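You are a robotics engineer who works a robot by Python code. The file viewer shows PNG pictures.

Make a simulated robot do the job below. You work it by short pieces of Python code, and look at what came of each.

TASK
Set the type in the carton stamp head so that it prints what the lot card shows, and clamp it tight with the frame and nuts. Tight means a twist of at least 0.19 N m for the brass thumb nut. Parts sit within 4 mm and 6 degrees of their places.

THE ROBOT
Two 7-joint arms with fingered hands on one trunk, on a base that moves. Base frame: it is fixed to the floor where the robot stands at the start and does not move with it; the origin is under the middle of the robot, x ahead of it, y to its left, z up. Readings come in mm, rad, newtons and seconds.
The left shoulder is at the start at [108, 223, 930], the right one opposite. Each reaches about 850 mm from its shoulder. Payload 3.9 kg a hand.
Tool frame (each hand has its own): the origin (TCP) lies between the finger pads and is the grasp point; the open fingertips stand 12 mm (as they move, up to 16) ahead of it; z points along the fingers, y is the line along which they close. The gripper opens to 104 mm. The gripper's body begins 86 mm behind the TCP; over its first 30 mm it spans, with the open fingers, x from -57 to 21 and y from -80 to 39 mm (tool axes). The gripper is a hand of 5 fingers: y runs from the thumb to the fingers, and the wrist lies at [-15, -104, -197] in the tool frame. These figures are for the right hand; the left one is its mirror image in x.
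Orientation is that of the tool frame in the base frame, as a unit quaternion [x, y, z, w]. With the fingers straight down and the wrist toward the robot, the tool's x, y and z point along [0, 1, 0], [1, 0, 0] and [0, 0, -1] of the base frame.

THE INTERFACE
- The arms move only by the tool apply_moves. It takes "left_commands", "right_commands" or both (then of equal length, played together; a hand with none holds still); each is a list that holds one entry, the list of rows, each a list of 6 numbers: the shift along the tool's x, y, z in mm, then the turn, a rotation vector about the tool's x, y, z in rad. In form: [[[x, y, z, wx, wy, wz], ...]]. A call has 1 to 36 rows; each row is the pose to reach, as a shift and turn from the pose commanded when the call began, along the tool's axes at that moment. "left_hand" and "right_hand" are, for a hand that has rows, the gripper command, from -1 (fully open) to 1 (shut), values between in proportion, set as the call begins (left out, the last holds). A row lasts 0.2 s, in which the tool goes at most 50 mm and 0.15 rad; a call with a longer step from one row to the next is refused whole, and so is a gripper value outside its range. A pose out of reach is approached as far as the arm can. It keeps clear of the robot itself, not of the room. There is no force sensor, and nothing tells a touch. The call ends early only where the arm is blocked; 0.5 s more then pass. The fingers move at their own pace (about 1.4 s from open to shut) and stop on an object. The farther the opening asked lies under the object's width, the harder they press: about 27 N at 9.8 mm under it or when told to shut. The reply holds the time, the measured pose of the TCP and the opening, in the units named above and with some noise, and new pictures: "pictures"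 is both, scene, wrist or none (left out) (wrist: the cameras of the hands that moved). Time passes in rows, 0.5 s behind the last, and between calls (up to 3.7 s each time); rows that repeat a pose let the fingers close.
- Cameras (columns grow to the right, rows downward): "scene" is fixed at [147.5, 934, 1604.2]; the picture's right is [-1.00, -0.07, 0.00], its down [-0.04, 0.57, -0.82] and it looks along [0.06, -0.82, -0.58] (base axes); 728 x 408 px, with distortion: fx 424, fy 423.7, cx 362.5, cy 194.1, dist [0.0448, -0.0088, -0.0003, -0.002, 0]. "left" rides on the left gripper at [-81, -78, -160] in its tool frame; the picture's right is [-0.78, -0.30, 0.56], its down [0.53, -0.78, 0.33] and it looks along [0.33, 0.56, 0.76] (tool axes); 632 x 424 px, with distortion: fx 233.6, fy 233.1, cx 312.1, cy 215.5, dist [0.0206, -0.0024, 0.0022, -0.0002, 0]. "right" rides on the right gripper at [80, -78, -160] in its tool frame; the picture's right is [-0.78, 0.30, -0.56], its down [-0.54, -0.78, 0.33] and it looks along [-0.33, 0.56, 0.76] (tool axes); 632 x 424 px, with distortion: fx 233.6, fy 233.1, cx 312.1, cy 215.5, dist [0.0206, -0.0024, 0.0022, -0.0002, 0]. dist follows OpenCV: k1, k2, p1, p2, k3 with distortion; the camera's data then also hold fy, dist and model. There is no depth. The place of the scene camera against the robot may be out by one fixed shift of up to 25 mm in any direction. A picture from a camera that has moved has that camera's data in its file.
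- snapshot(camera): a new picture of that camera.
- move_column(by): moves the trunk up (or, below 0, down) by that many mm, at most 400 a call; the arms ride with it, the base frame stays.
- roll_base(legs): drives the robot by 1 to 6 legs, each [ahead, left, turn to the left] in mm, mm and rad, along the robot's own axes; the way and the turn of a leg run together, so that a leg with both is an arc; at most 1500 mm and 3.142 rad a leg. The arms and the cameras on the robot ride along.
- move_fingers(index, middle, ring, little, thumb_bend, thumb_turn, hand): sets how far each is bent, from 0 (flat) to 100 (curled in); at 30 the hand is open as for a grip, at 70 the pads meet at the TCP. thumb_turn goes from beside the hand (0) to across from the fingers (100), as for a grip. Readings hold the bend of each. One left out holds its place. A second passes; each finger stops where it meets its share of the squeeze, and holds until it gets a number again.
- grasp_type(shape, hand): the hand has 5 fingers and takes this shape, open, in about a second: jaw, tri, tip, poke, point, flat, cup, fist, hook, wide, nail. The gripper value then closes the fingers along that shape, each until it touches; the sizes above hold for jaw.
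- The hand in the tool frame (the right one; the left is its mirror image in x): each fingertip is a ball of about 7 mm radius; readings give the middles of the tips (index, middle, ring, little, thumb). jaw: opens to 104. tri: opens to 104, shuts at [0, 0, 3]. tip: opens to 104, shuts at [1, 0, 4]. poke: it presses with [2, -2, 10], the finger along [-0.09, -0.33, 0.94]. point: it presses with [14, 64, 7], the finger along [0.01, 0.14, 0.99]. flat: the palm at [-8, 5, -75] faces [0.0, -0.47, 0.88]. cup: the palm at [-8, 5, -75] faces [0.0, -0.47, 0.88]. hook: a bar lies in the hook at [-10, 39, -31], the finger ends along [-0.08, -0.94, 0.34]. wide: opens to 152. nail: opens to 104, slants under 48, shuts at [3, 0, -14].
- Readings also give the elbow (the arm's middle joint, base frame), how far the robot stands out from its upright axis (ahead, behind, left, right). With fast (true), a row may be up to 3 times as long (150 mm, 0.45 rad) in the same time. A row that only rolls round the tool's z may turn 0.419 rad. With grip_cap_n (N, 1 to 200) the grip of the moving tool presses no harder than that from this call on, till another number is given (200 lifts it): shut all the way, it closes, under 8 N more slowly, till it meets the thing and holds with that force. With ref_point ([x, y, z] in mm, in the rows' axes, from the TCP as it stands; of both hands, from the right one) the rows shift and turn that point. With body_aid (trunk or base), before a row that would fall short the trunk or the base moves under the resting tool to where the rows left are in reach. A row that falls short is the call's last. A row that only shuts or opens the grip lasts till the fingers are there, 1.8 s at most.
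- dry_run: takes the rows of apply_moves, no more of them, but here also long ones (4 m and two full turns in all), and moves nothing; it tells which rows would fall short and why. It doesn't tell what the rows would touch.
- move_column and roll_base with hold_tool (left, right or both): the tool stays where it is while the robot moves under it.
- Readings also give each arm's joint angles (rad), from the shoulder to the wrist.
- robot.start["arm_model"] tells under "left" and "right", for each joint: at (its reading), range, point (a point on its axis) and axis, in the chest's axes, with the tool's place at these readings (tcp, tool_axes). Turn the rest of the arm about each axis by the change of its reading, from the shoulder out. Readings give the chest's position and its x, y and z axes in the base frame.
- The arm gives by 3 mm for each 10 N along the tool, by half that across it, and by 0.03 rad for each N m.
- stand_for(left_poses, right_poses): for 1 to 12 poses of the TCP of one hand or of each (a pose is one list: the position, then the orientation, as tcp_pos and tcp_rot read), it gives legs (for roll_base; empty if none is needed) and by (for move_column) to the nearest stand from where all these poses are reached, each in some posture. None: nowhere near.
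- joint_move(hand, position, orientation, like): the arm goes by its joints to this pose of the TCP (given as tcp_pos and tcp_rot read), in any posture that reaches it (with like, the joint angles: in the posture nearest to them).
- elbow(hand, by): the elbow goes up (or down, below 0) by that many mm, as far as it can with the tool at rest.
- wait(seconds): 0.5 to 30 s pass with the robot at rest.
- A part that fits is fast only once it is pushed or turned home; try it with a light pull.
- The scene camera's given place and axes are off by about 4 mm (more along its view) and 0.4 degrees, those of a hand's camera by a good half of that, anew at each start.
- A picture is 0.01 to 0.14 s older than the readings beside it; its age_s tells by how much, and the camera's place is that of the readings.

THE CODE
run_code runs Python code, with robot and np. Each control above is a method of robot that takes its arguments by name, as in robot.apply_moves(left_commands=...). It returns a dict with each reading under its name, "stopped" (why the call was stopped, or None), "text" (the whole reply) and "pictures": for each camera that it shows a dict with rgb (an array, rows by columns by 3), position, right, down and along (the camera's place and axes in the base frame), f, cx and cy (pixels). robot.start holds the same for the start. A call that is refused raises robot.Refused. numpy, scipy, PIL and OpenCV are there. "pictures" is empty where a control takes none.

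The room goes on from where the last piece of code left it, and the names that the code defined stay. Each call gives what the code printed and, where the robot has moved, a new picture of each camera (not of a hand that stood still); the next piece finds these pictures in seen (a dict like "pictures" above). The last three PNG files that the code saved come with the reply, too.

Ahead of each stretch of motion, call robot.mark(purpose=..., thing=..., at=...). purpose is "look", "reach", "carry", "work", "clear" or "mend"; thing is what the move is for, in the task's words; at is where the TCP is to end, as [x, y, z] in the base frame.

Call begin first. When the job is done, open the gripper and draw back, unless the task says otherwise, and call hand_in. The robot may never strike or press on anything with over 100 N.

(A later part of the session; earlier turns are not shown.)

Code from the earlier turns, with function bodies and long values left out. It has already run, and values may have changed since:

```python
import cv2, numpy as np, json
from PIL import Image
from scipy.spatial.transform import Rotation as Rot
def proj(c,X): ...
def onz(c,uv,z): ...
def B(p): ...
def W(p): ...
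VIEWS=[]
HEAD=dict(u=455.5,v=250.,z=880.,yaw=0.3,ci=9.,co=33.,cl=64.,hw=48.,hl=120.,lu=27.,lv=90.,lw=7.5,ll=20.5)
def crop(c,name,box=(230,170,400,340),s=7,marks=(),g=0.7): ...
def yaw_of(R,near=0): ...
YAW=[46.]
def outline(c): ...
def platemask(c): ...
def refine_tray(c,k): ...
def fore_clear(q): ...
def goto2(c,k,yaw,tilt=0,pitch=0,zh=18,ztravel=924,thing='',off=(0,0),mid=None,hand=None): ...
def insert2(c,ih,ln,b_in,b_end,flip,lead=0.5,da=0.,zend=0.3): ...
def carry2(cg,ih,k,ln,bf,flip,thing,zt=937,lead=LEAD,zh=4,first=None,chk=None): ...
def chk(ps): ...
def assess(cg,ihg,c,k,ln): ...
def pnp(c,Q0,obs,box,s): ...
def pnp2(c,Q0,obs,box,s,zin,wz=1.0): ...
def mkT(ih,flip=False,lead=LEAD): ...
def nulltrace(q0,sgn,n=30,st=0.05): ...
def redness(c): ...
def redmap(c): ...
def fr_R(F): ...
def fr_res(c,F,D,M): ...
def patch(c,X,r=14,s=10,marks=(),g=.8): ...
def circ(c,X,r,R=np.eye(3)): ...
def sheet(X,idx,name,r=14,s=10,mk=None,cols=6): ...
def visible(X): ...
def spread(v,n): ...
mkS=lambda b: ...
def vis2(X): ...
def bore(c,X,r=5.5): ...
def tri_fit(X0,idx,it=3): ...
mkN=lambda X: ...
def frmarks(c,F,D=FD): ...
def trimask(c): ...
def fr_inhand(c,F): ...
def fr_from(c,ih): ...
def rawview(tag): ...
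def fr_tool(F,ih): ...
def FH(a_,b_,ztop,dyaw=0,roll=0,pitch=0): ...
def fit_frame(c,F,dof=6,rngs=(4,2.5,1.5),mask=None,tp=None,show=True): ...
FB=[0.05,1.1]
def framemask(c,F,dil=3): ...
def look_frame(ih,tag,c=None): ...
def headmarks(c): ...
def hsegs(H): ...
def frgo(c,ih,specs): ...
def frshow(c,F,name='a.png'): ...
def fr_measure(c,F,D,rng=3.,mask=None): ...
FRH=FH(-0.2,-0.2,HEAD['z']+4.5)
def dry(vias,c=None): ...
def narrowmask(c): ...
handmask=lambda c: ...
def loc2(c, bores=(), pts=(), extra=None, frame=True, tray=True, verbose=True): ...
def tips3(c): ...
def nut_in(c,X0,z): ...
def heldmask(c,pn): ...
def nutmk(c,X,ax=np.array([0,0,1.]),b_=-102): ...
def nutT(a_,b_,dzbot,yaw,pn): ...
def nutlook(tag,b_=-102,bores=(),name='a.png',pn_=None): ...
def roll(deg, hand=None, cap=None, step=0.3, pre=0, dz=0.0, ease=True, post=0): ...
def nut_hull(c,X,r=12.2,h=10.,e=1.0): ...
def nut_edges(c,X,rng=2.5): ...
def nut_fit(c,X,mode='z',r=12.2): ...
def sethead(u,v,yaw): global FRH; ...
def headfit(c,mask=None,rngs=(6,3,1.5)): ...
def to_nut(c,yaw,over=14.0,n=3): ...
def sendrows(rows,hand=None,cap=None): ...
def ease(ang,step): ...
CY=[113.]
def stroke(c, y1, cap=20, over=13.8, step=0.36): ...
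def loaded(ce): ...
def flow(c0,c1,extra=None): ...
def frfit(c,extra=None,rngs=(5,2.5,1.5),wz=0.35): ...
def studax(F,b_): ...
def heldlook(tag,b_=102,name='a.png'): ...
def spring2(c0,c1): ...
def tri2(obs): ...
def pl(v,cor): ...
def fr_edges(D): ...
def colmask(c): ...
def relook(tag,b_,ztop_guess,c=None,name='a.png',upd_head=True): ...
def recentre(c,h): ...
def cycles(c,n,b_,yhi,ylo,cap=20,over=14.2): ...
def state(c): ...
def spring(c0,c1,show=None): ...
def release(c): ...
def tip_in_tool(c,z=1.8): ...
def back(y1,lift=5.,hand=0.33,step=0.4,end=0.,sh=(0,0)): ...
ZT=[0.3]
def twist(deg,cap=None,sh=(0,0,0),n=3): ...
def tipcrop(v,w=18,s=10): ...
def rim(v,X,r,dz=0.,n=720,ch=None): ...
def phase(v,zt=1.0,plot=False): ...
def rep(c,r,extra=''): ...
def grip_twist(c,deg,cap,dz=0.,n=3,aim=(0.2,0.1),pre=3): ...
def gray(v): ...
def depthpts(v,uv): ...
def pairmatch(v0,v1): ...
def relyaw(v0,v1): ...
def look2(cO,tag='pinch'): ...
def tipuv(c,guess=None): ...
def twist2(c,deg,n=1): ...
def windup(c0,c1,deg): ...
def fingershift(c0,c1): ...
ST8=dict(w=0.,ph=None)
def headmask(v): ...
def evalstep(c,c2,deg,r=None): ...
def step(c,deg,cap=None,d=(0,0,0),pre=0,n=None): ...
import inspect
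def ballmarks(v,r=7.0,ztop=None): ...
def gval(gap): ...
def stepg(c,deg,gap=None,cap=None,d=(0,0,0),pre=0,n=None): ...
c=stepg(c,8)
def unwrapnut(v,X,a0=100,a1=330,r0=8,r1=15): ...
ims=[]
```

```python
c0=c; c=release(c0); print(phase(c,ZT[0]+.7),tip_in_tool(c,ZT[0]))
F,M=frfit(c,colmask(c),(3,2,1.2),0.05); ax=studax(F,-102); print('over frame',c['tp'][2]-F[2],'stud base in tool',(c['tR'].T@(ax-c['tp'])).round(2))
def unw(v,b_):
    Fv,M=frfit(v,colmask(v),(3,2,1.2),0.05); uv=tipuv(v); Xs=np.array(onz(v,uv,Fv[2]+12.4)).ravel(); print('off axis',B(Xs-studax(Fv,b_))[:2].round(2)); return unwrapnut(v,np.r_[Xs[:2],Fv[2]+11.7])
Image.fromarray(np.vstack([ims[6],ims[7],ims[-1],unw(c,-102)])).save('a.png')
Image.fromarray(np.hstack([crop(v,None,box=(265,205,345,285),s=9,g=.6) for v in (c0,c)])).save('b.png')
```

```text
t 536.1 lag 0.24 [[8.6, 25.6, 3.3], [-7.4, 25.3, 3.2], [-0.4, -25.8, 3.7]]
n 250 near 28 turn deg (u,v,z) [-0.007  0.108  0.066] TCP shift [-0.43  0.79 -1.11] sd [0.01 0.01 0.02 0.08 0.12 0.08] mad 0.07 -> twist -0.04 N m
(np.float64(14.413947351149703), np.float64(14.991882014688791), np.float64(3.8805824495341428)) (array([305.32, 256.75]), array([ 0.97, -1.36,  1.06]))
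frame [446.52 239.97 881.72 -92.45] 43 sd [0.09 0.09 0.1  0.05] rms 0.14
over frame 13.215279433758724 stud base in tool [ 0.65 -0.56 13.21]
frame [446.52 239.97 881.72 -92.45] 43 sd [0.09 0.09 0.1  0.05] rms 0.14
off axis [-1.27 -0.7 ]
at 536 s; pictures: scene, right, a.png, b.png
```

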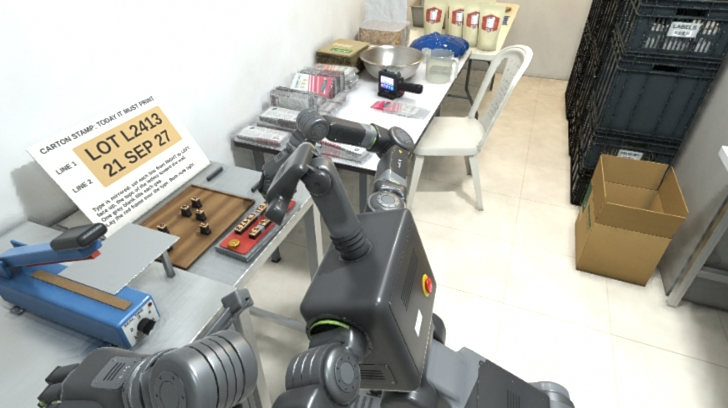

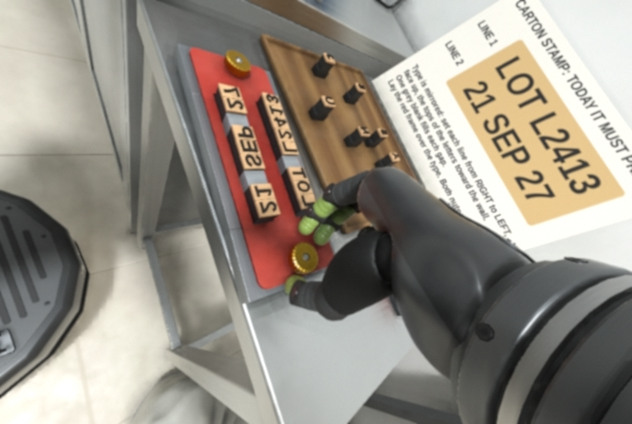

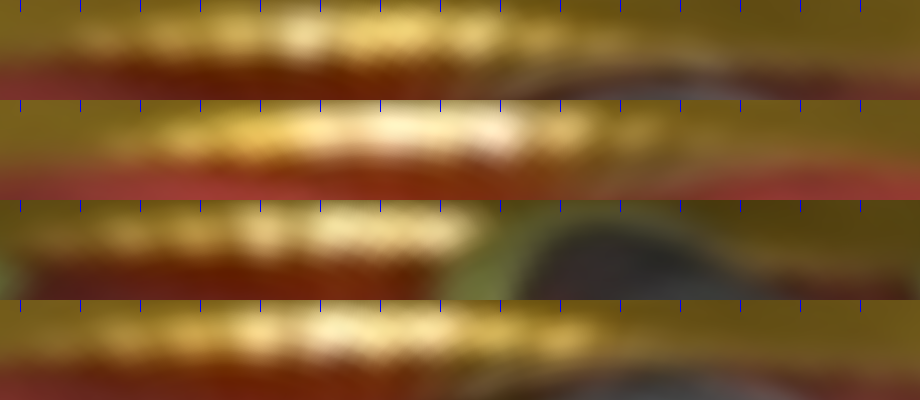

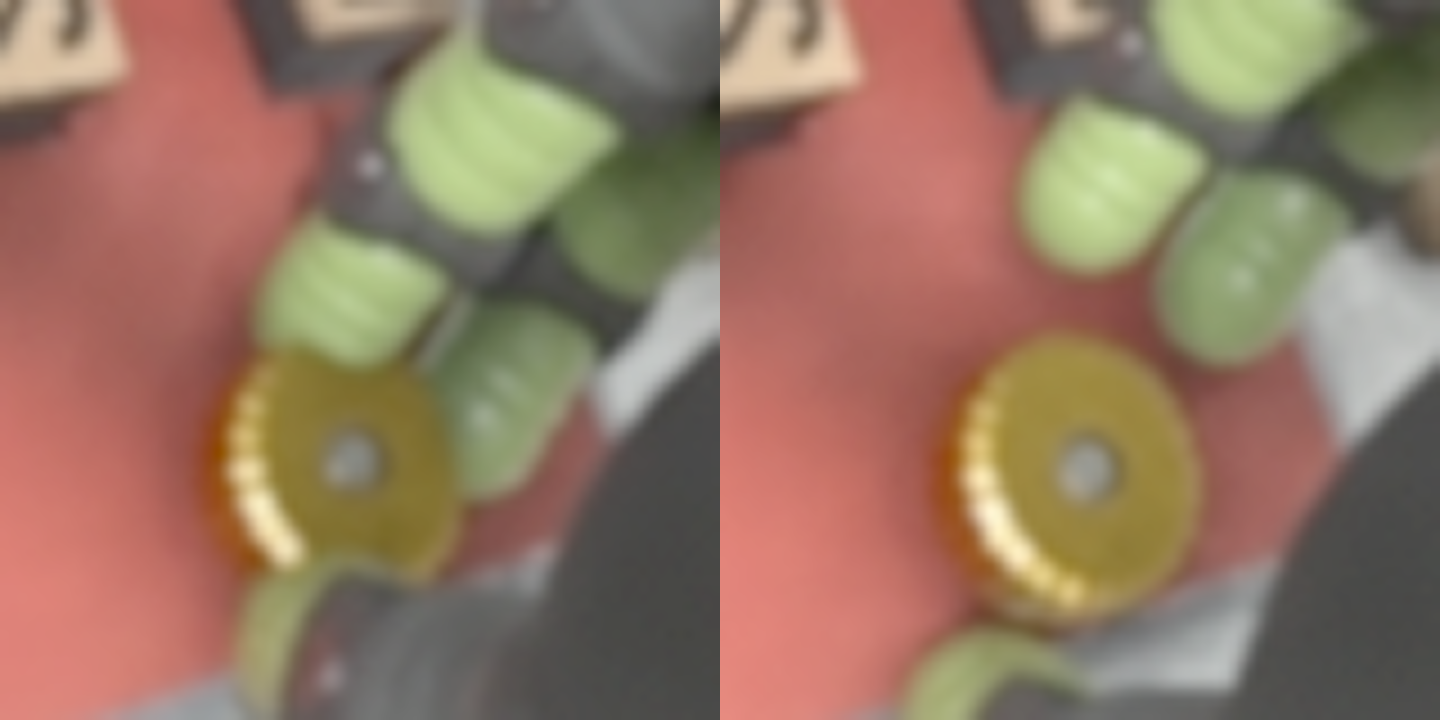

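```python
ZT[0]=c['tp'][2]-F[2]-12.0; cO=c; ST8['w']=0
c=stepg(c,66,gap=0,cap=10,d=(0.7,-1.0,-0.9),pre=4)
```

```text
t 539.1 yaw -22 B [442.  135.3 896.1] tips [[8.7, 11.5, 2.8], [-9.3, 11.1, 3.0], [-4.3, -13.7, 1.0]] nut [1.5 0. ] dist [13.5 15.5 14.9] | knurl 13.3 amp 3.7 slip 5.3 (stuck: 6.0) | wind -0.28 sum -0.28 lag -0.05 
   span 25.0 gap 14.8 [67.0, 68.0, 100.0, 100.0, 63.0, 100.0]
at 539 s; pictures: scene, right, a.png
```

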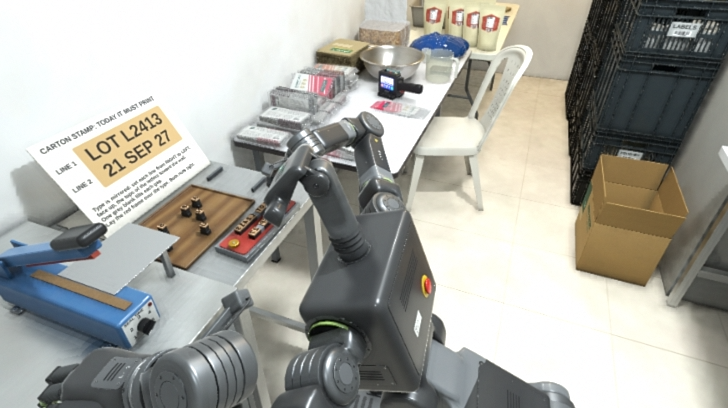

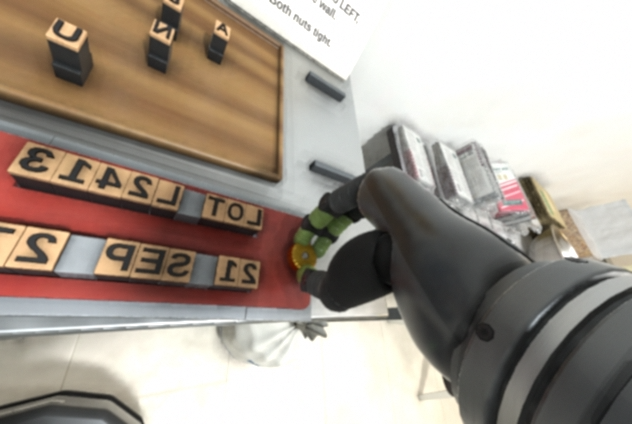

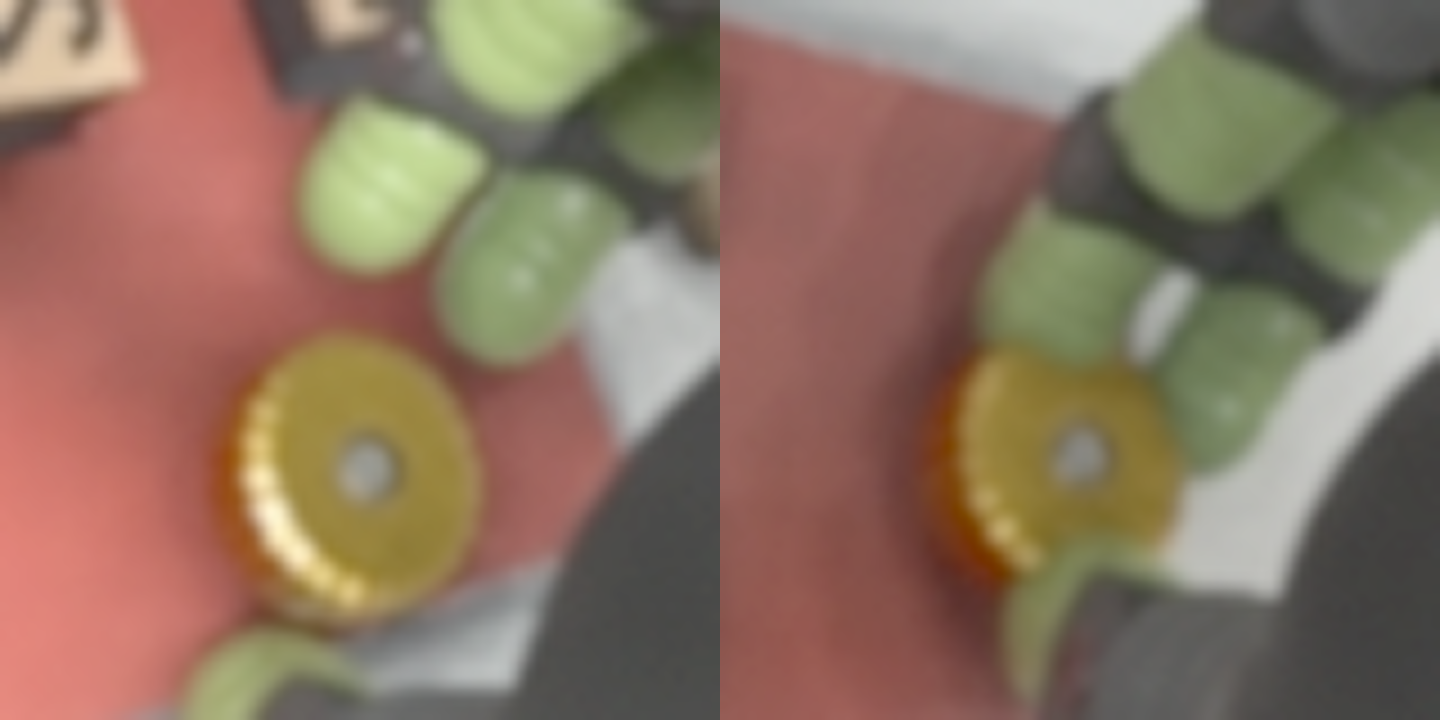

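```python
c=stepg(c,7)
```

```text
t 539.8 yaw -29 B [441.7 135.5 896. ] tips [[8.7, 11.5, 2.8], [-8.9, 9.5, 2.7], [-4.9, -12.1, 0.4]] nut [1.8 1.1] dist [12.5 13.6 14.8] | knurl 5.8 amp 5.7 slip -0.7 (stuck: 7.0) | wind +0.12 sum -0.16 lag 0.07 
   span 22.6 gap 12.7 [67.0, 68.0, 100.0, 100.0, 64.0, 100.0]
at 540 s; pictures: scene, right, a.png
```

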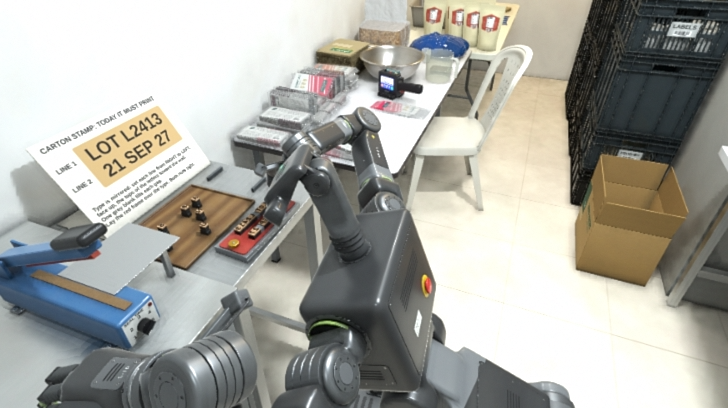

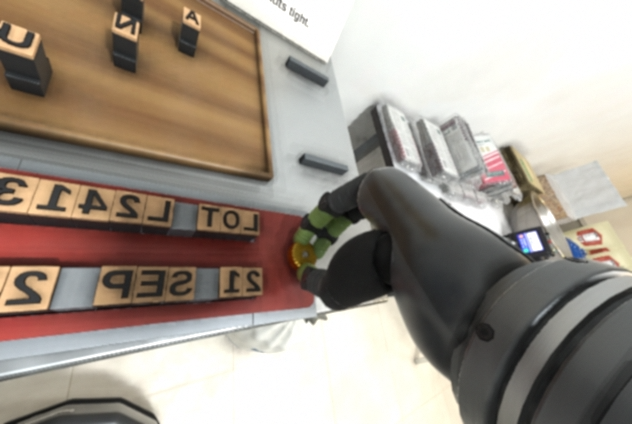

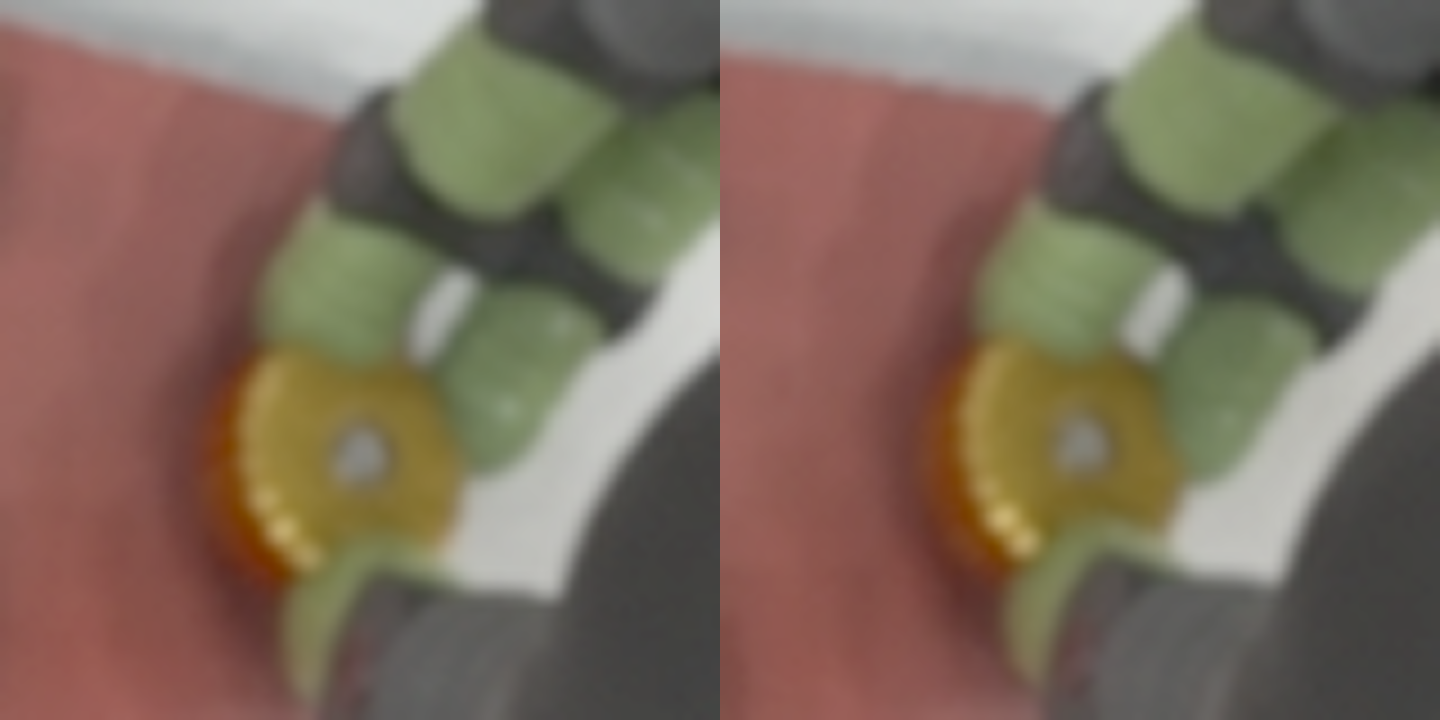

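```python
def swing(c,y1,sh=(0,0),end=0.,lift=5.,level=True,step=0.38,openrows=2):
    zt=c['tR'].T@np.array([0,0,-1.]); cr=np.cross([0,0,1.],zt) if level else np.zeros(3); Rc=Rot.from_rotvec(cr)
    ang=-np.radians(y1-CY[0]); t=ease(ang,step); n=len(t); z=np.full(n,lift); z[-1]=(lift+end)/2; sh=np.array(sh,float)
    rows=[np.r_[sh*k,-lift*k*.8,cr*k] for k in np.arange(1,openrows+1)/openrows*np.r_[np.full(openrows-1,.5),1]]
    rows+=[np.r_[sh,-zz,(Rc*Rot.from_rotvec([0,0,ang*s])).as_rotvec()] for s,zz in zip(t,z)]+[np.r_[sh,-end,(Rc*Rot.from_rotvec([0,0,ang])).as_rotvec()]]
    r=sendrows(rows,0.33); CY[0]=y1; YAW[0]=y1; print('swing t',r['time_s'],len(rows),'rows',r['stopped'],'lev',cr.round(3))
    return openlook()
def openlook(b_=None,c=None):
    b_=b_ or STUD[0]; c=c or rawview('open'); F,M=frfit(c,colmask(c),(3,2,1.2),0.05); c['F']=F; c['ax']=studax(F,b_); c['over']=c['tp'][2]-F[2]; ZT[0]=c['over']-12.2
    c['n_']=tip_in_tool(c,ZT[0])[1]; print('over frame %.2f'%c['over'],'stud axis in tool',(c['tR'].T@(c['ax']+[0,0,8]-c['tp']))[:2].round(2),'stud tip',c['n_'][:2],'knurl %.1f %.1f %.1f'%phase(c,ZT[0]+.7),'tool z',B(c['tR'][:,2]).round(3),c['tips'][[0,1,4]].tolist())
    if np.hypot(*(F[:2]-FRH[:2]))<8: sethead(F[0]+.2,F[1]+.2,F[3]+90)
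    crop(c,'a.png',box=(255,195,355,295),s=8,g=.6); return c
STUD=[-102]
c=swing(c,100,sh=(1.2,0.5),end=0.3)
```

```text
Traceback (most recent call last):
  File "code272", line 14, in <module>
    c=swing(c,100,sh=(1.2,0.5),end=0.3)
  File "code272", line 6, in swing
    r=sendrows(rows,0.33); CY[0]=y1; YAW[0]=y1; print('swing t',r['time_s'],len(rows),'rows',r['stopped'],'lev',cr.round(3))
  File "code168", line 6, in sendrows
    return upd(robot.apply_moves(**a_))
               ~~~~~~~~~~~~~~~~~^^^^^^
Refused: row 9 steps farther than a row can; nothing moved
at 540 s; pictures: scene
```

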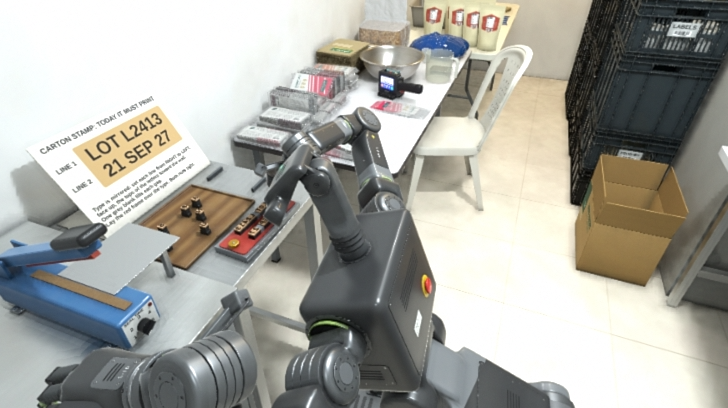

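```python
def swing(c,y1,sh=(0,0),end=0.,lift=4.5,level=True,step=0.38):
    zt=c['tR'].T@np.array([0,0,-1.]); cr=np.cross([0,0,1.],zt) if level else np.zeros(3); Rc=Rot.from_rotvec(cr)
    ang=-np.radians(y1-CY[0]); t=ease(ang,step); n=len(t); z=np.full(n,lift); z[-2:]=[lift-0.8,lift-1.7]; sh=np.array(sh,float)
    rows=[np.r_[sh*k,-lift*k*.85,cr*k] for k in (.25,1.)]
    rows+=[np.r_[sh,-zz,(Rc*Rot.from_rotvec([0,0,ang*s])).as_rotvec()] for s,zz in zip(t,z)]+[np.r_[sh,-end,(Rc*Rot.from_rotvec([0,0,ang])).as_rotvec()]]
    r=sendrows(rows,0.33); CY[0]=y1; YAW[0]=y1; print('swing t',r['time_s'],len(rows),'rows',r['stopped'],'lev',cr.round(3))
    return openlook()
c=swing(c,100,sh=(1.2,0.5),end=0.3)
```

```text
swing t 542.2 10 rows None lev [ 0.034  0.007 -0.   ]
frame [446.19 242.   881.89 -92.42] 75 sd [0.07 0.12 0.14 0.06] rms 0.21
over frame 15.21 stud axis in tool [-0.11  2.  ] stud tip [0.19 1.34] knurl 0.3 4.9 3.9 tool z [ 0.002  0.01  -1.   ] [[9.2, 24.3, 3.6], [-9.5, 24.7, 3.8], [0.2, -25.1, 2.6]]
at 542 s; pictures: scene, right, a.png
```

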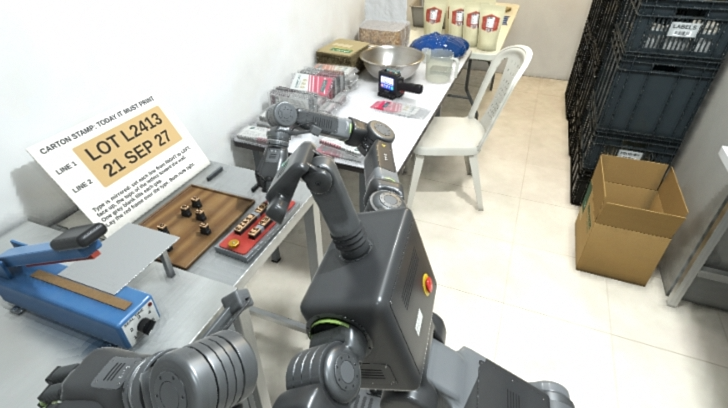

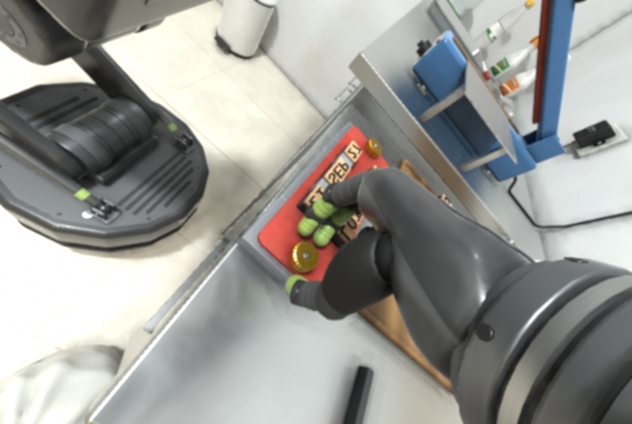

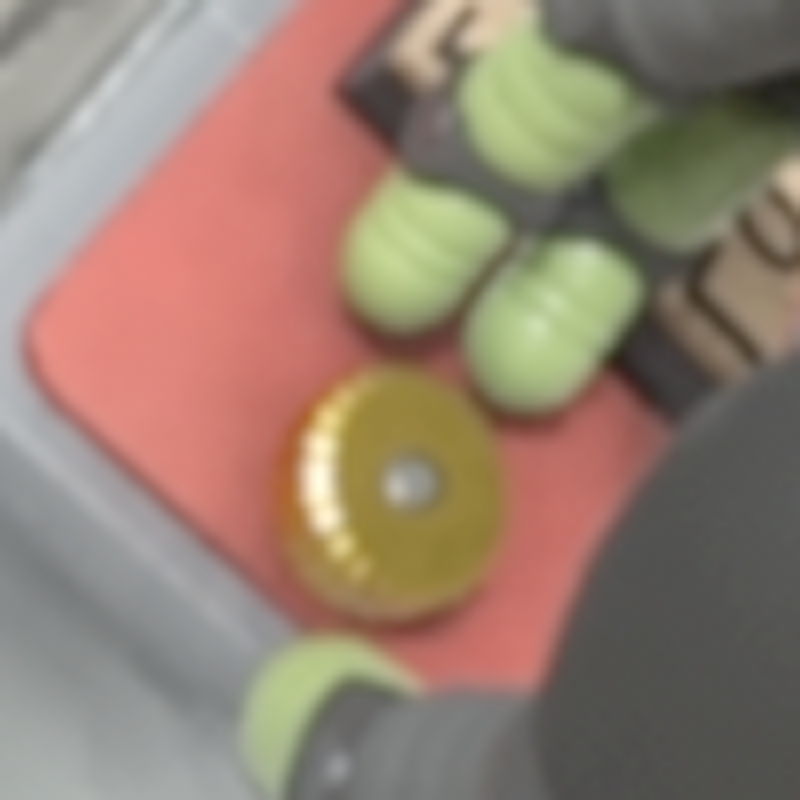

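```python
cO=c; ST8['w']=0
c=stepg(c,50,gap=15.5,cap=27,d=(0,1.1,1.4),pre=3)
```

```text
t 545.3 yaw 50 B [443.3 139.  897.1] tips [[8.3, 14.4, 3.9], [-8.5, 15.5, 3.9], [-1.0, -18.6, 3.9]] nut [ 1.2 -0.5] dist [16.5 18.7 18.2] | knurl 9.3 amp 3.5 slip -0.9 (stuck: 5.0) | wind -0.17 sum -0.17 lag 0.20 
   span 33.5 gap 14.1 [64.0, 64.0, 96.0, 97.0, 65.0, 100.0]
at 545 s; pictures: scene, right, a.png
```

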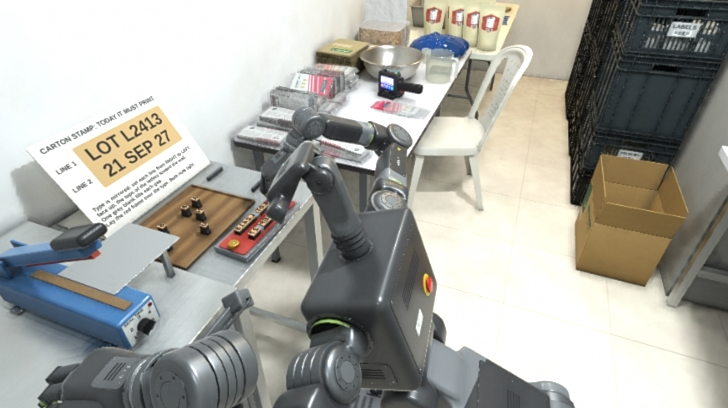

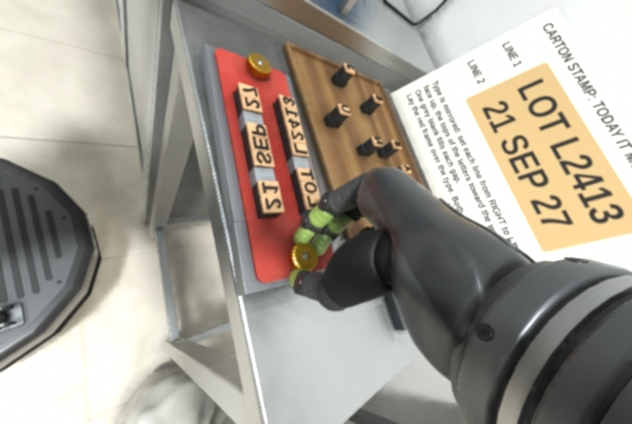

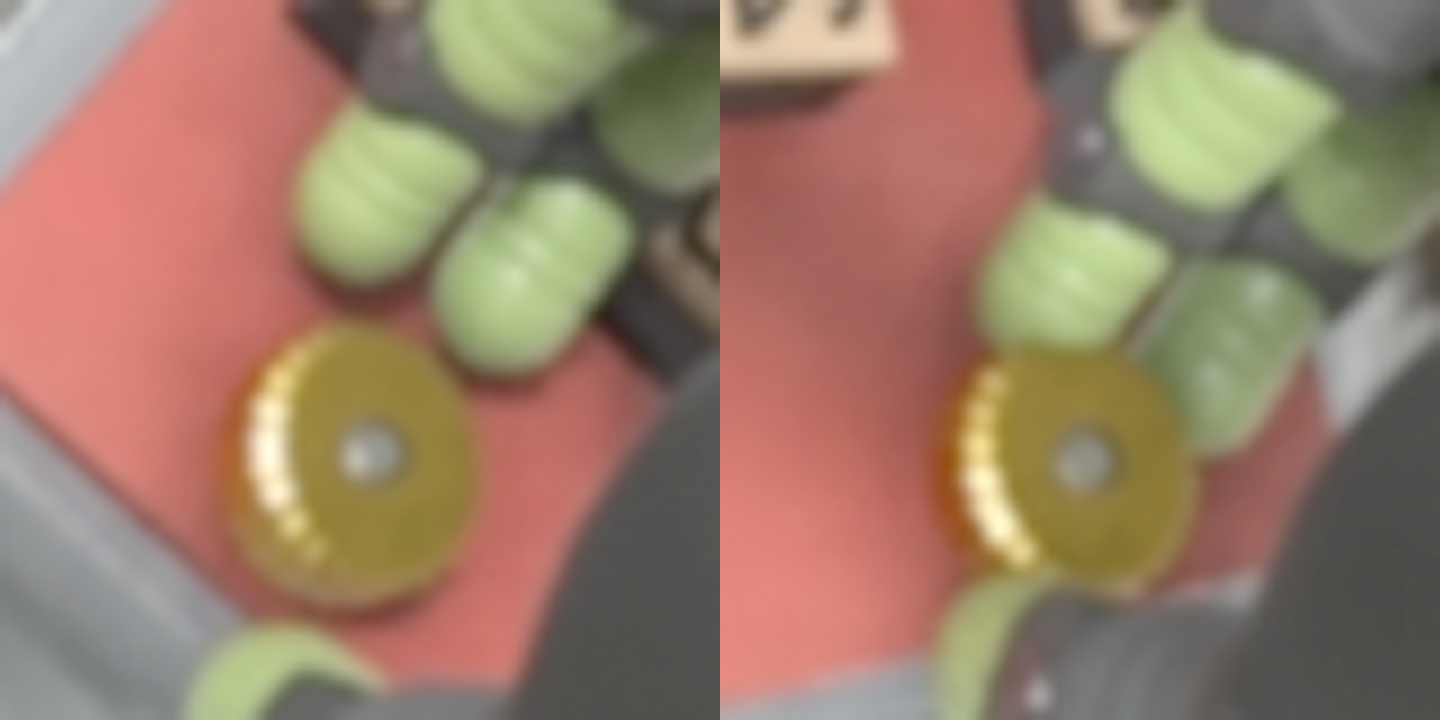

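```python
c=stepg(c,37)
```

```text
t 547.0 yaw 13 B [443.9 137.6 896.5] tips [[8.3, 14.4, 3.9], [-8.6, 13.9, 2.2], [-6.3, -19.2, 2.5]] nut [ 2.3 -1.6] dist [17.1 18.9 19.6] | knurl 6.4 amp 4.7 slip 4.2 (stuck: 7.0) | wind +0.07 sum -0.10 lag 0.06 
   span 33.4 gap 14.1 [64.0, 65.0, 96.0, 97.0, 65.0, 100.0]
at 547 s; pictures: scene, right, a.png
```

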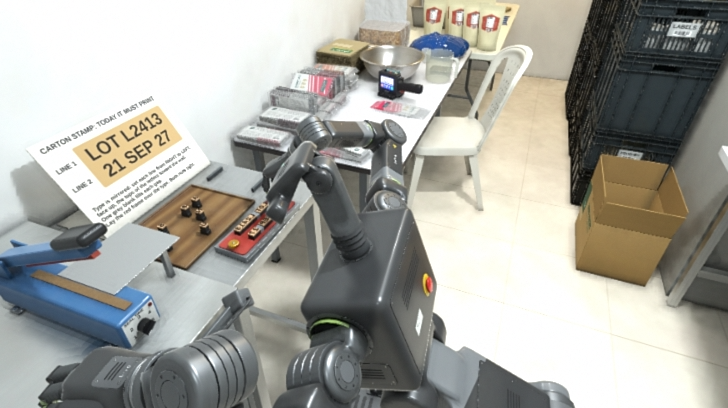

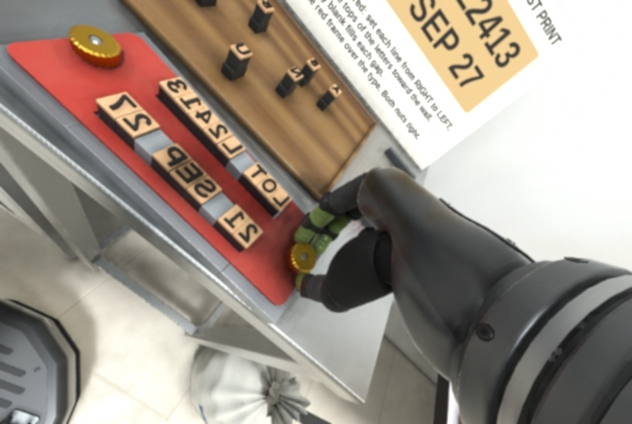

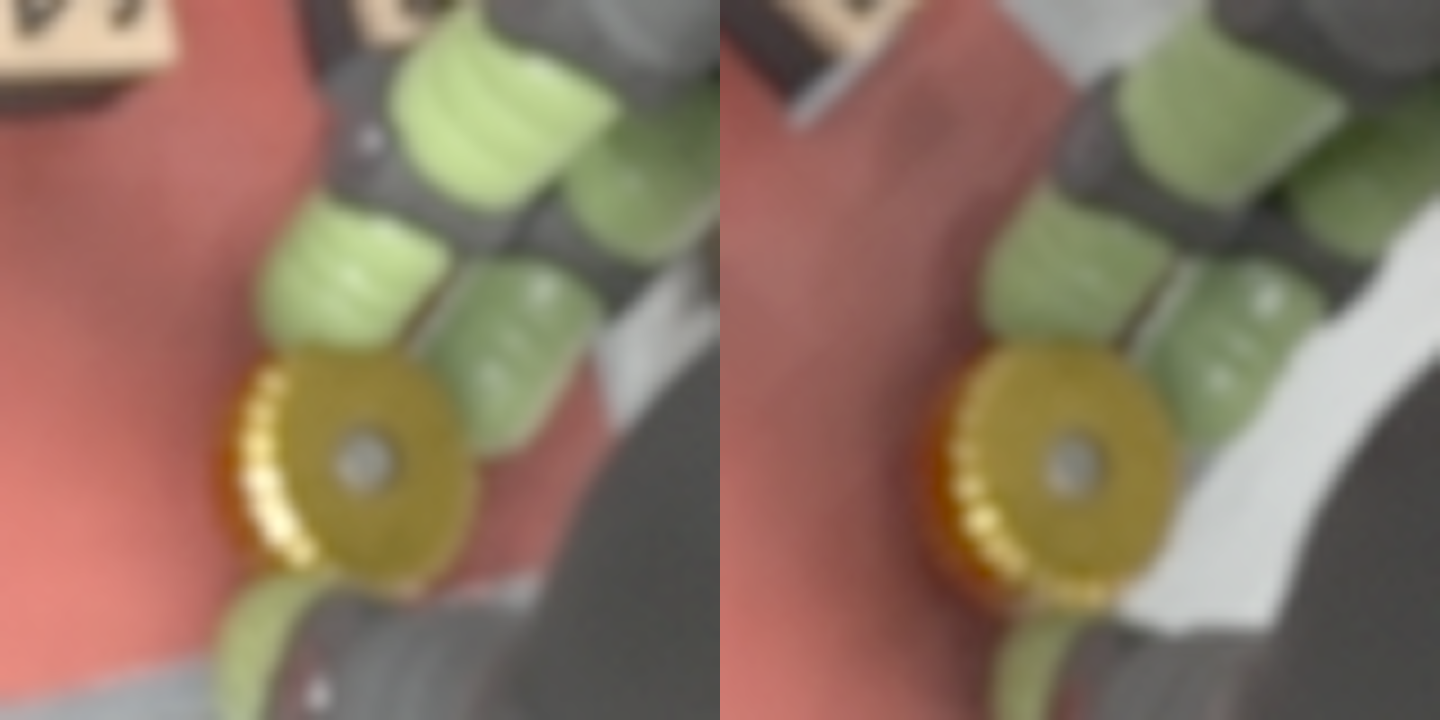

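```python
F,M=frfit(c,colmask(c),(3,2,1.2),0.05); print('over',c['tp'][2]-F[2])
X2=studax(F,102); uv=proj(c,X2+[0,0,6]).ravel(); box=(int(uv[0])-36,int(uv[1])-32,int(uv[0])+36,int(uv[1])+32)
A=np.hstack([crop(c,None,box=box,s=10,g=.7,marks=m_) for m_ in ([],[circ(c,X2+[0,0,h],12) for h in (0,11.5)]+frmarks(c,F))])
Image.fromarray(A).save('a.png')
ims2=[]
for i in (133,139,140):
    v=VIEWS[i]
    for P in ([453.2,80,870.],):
        uv=proj(v,W(np.array(P))).ravel(); print(i,uv)
        if 30<uv[0]<600 and 30<uv[1]<395: ims2.append(crop(v,None,box=(int(uv[0])-30,int(uv[1])-30,int(uv[0])+30,int(uv[1])+30),s=8,g=.7))
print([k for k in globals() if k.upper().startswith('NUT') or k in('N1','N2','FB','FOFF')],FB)
Image.fromarray(np.hstack(ims2)).save('b.png')
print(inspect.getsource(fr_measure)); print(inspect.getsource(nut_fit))
```

```text
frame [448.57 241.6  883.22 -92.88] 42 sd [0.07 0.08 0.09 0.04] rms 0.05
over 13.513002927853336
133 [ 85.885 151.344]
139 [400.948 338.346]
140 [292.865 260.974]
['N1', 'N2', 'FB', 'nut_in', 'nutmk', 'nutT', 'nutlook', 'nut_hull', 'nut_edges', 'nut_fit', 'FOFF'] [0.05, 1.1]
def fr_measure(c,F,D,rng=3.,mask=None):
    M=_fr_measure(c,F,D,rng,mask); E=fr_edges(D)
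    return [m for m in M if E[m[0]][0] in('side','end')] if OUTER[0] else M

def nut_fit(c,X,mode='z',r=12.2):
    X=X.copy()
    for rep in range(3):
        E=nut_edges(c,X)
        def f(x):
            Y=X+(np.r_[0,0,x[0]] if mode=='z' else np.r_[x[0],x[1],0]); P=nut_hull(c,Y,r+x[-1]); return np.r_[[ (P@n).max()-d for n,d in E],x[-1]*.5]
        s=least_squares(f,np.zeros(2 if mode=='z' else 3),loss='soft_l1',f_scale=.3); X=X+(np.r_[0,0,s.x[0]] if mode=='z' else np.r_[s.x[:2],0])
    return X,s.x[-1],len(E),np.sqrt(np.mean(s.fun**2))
at 547 s; pictures: a.png, b.png
```

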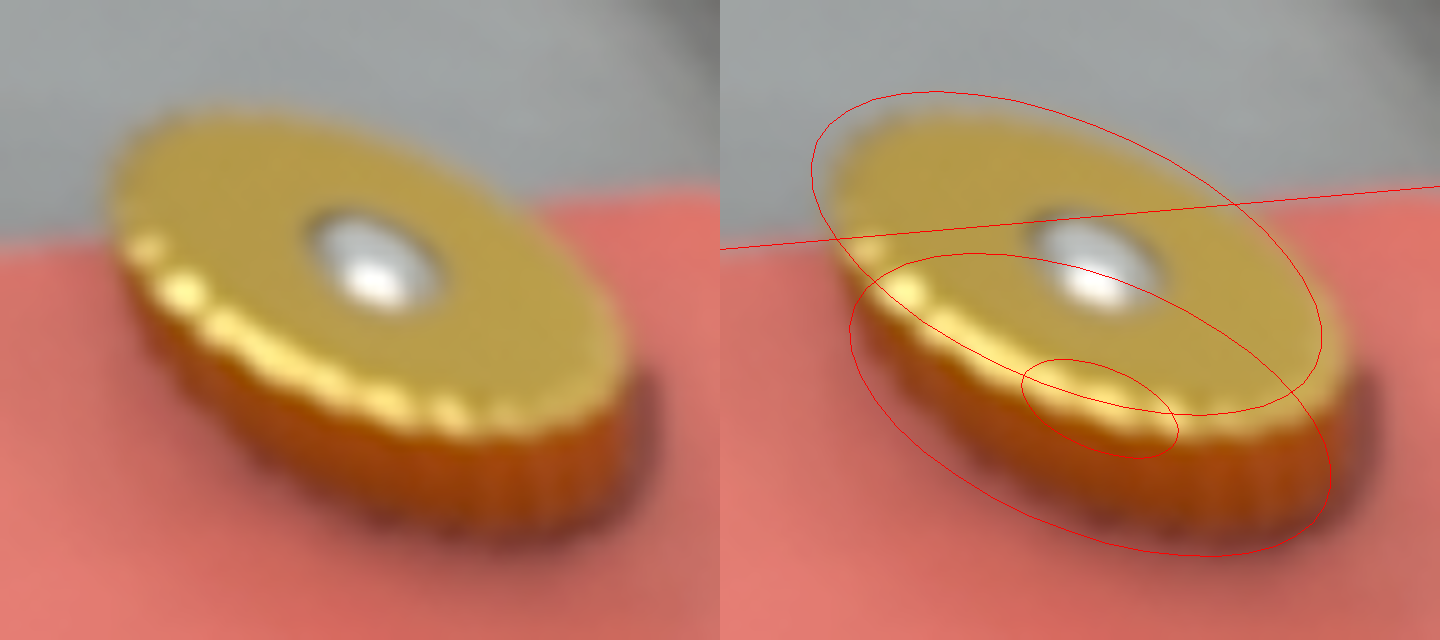

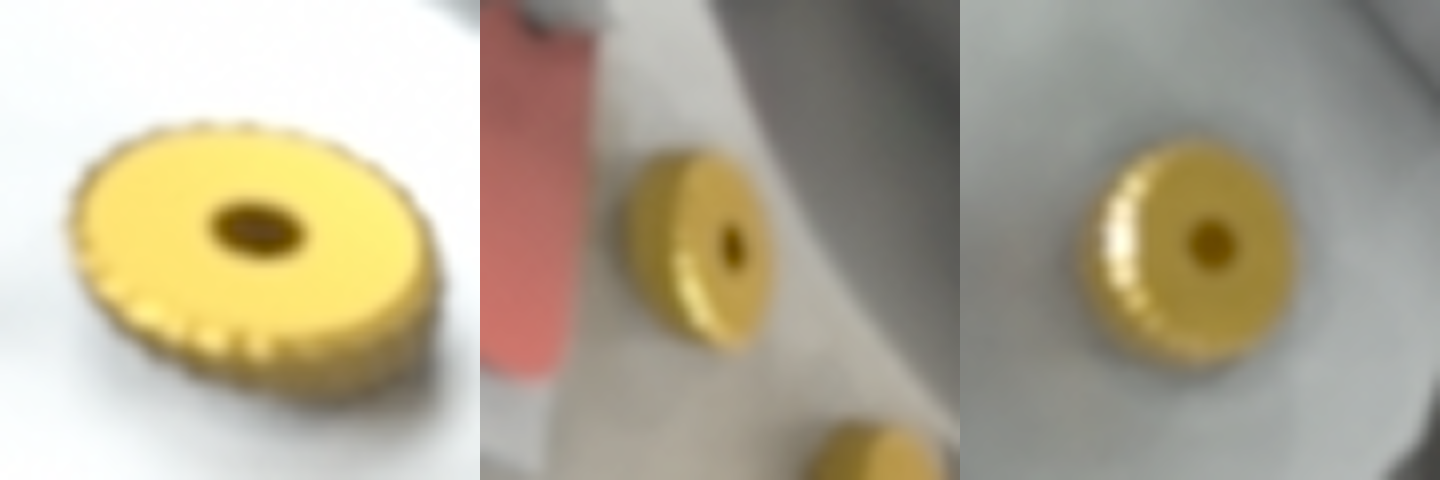

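```python
c=stepg(c,37,gap=13.0,cap=27,d=(1.3,-0.5,-0.9),pre=4)
```

```text
t 549.3 yaw -24 B [444.6 141.4 896. ] tips [[8.6, 10.8, 3.8], [-9.2, 14.2, 3.3], [2.3, -14.6, 3.1]] nut [-2.2 -0.1] dist [15.4 15.9 15.2] | knurl 6.9 amp 0.7 slip 7.6 (stuck: 7.0) | wind -0.35 sum -0.45 lag 0.16 
   span 27.1 gap 13.4 [67.0, 65.0, 97.0, 98.0, 64.0, 100.0]
at 550 s; pictures: scene, right, a.png
```

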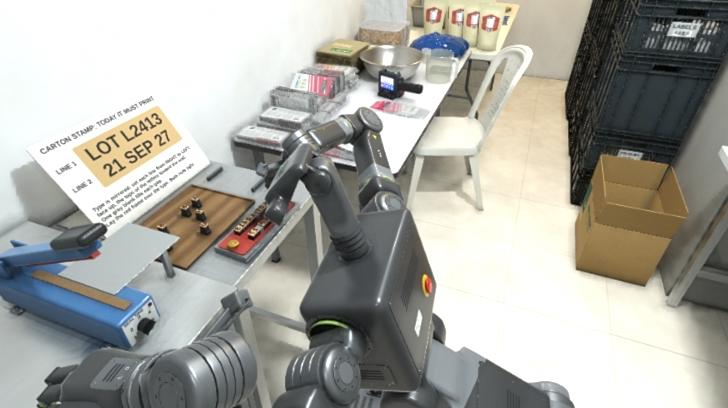

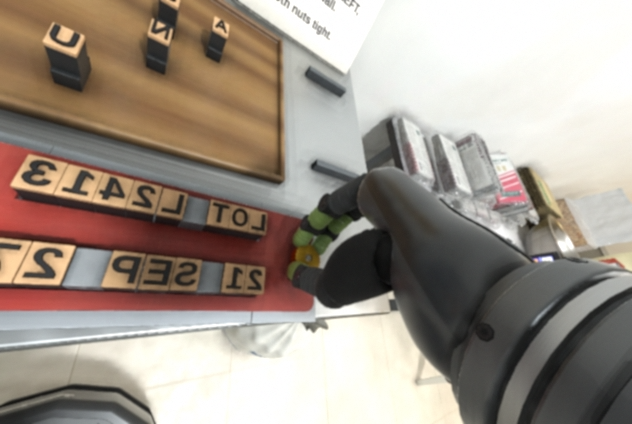

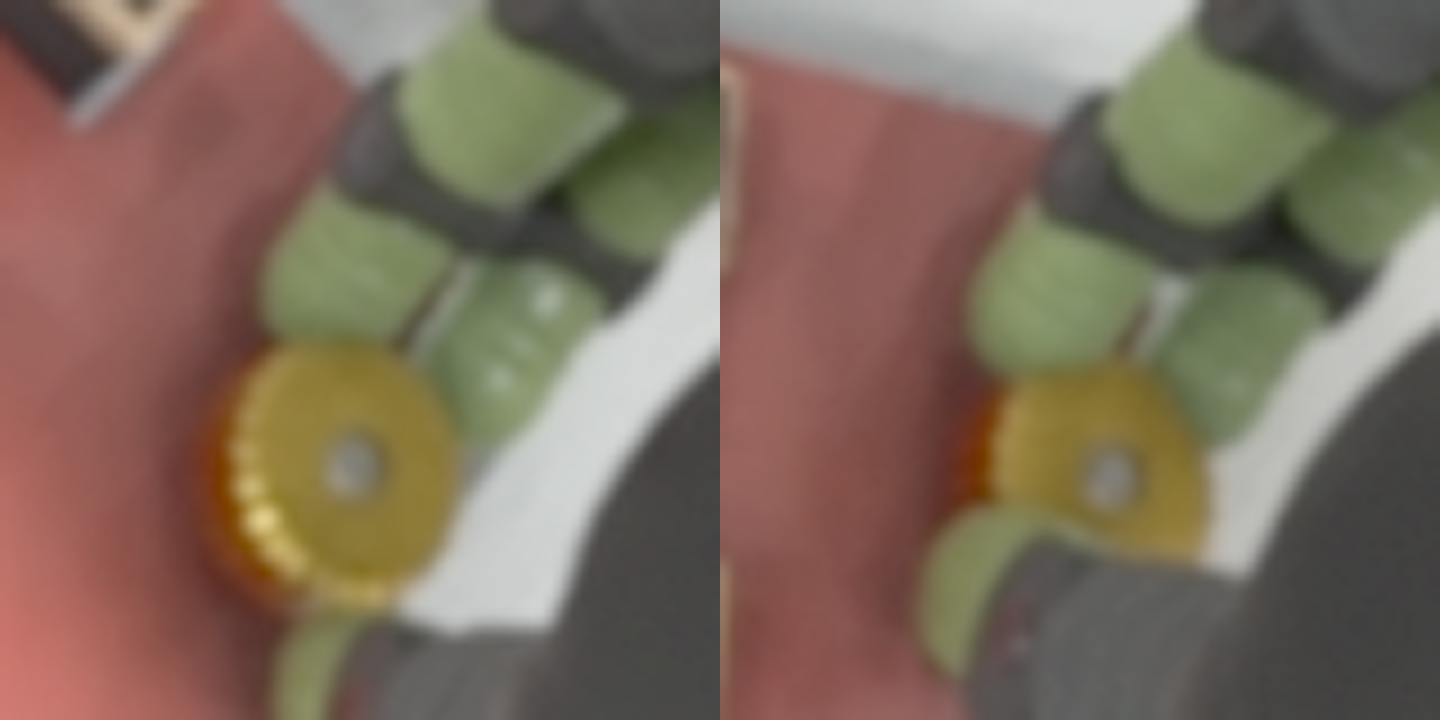

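```python
c=swing(c,70,sh=(-1.3,0),end=0.0,level=False); REF=[c]
```

```text
swing t 551.7 8 rows None lev [0. 0. 0.]
frame [446.47 242.6  882.32 -93.01] 49 sd [0.1  0.09 0.12 0.06] rms 0.13
over frame 14.35 stud axis in tool [1.37 1.65] stud tip [0.95 0.24] knurl 6.2 10.9 3.2 tool z [ 0.007 -0.011 -1.   ] [[8.9, 23.9, 4.2], [-9.6, 25.4, 4.2], [-0.3, -26.3, 2.8]]
at 552 s; pictures: scene, right, a.png
```

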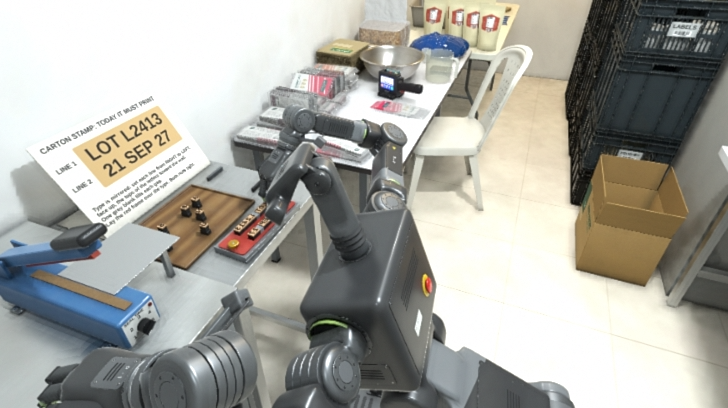

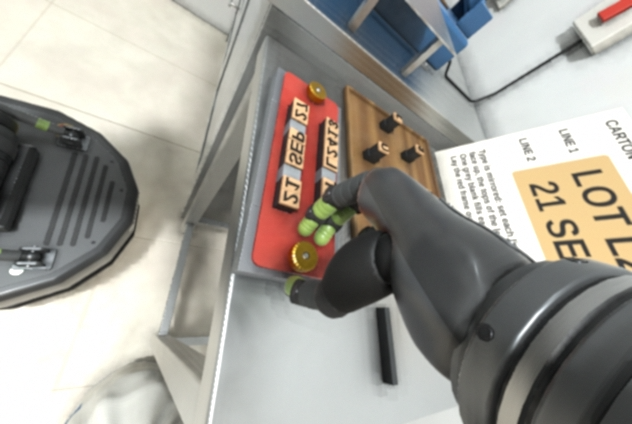

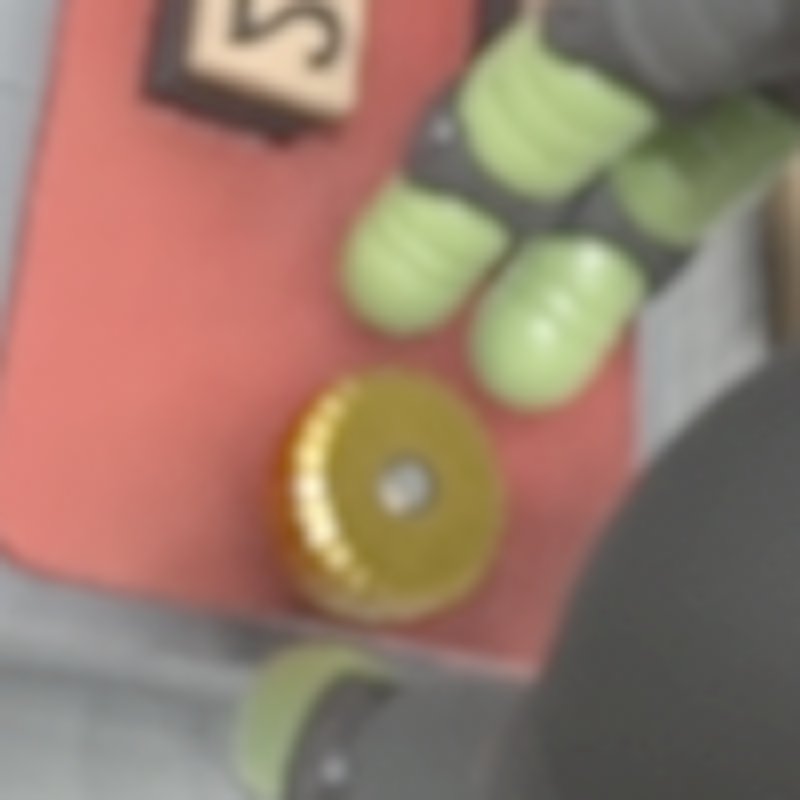

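```python
def ratchet(c,deg,gap=13.,over=14.3,aim=(0.2,0.2),pre=3,n=3,cap=27):
    d=np.r_[c['n_'][:2]-aim,c['over']-over]; d[abs(d)<0.3]=0; ang=np.radians(deg); ZT[0]-=d[2]
    r=sendrows([np.r_[d,0,0,0]]*pre+[np.r_[d,0,0,ang*s] for s in np.arange(1,n+1)/n],gval(gap),cap); CY[0]-=deg; YAW[0]=CY[0]
    c2=evalstep(c,rawview('twist'),deg); T=c2['tips']; print('   corr',d.round(1),'span %.1f gap'%((T[0,1]+T[1,1])/2-T[4,1]),r['right_finger_gap'],r['right_bend']); return c2
c=ratchet(c,52.5)
```

```text
t 553.8 yaw 17.5 B [441.2 138.6 897.2] tips [[9.2, 13.3, 3.6], [-9.0, 12.0, 3.5], [-2.2, -15.7, 3.1]] nut [ 2.  -1.2] dist [16.2 17.2 15.1] | knurl 13.6 amp 4.7 slip 0.0 (stuck: 7.5) | wind +0.29 sum -0.17 lag 0.26 
   corr [0.8 0.  0. ] span 28.4 gap 11.7 [65.0, 67.0, 98.0, 99.0, 66.0, 100.0]
at 554 s; pictures: scene, right, a.png
```

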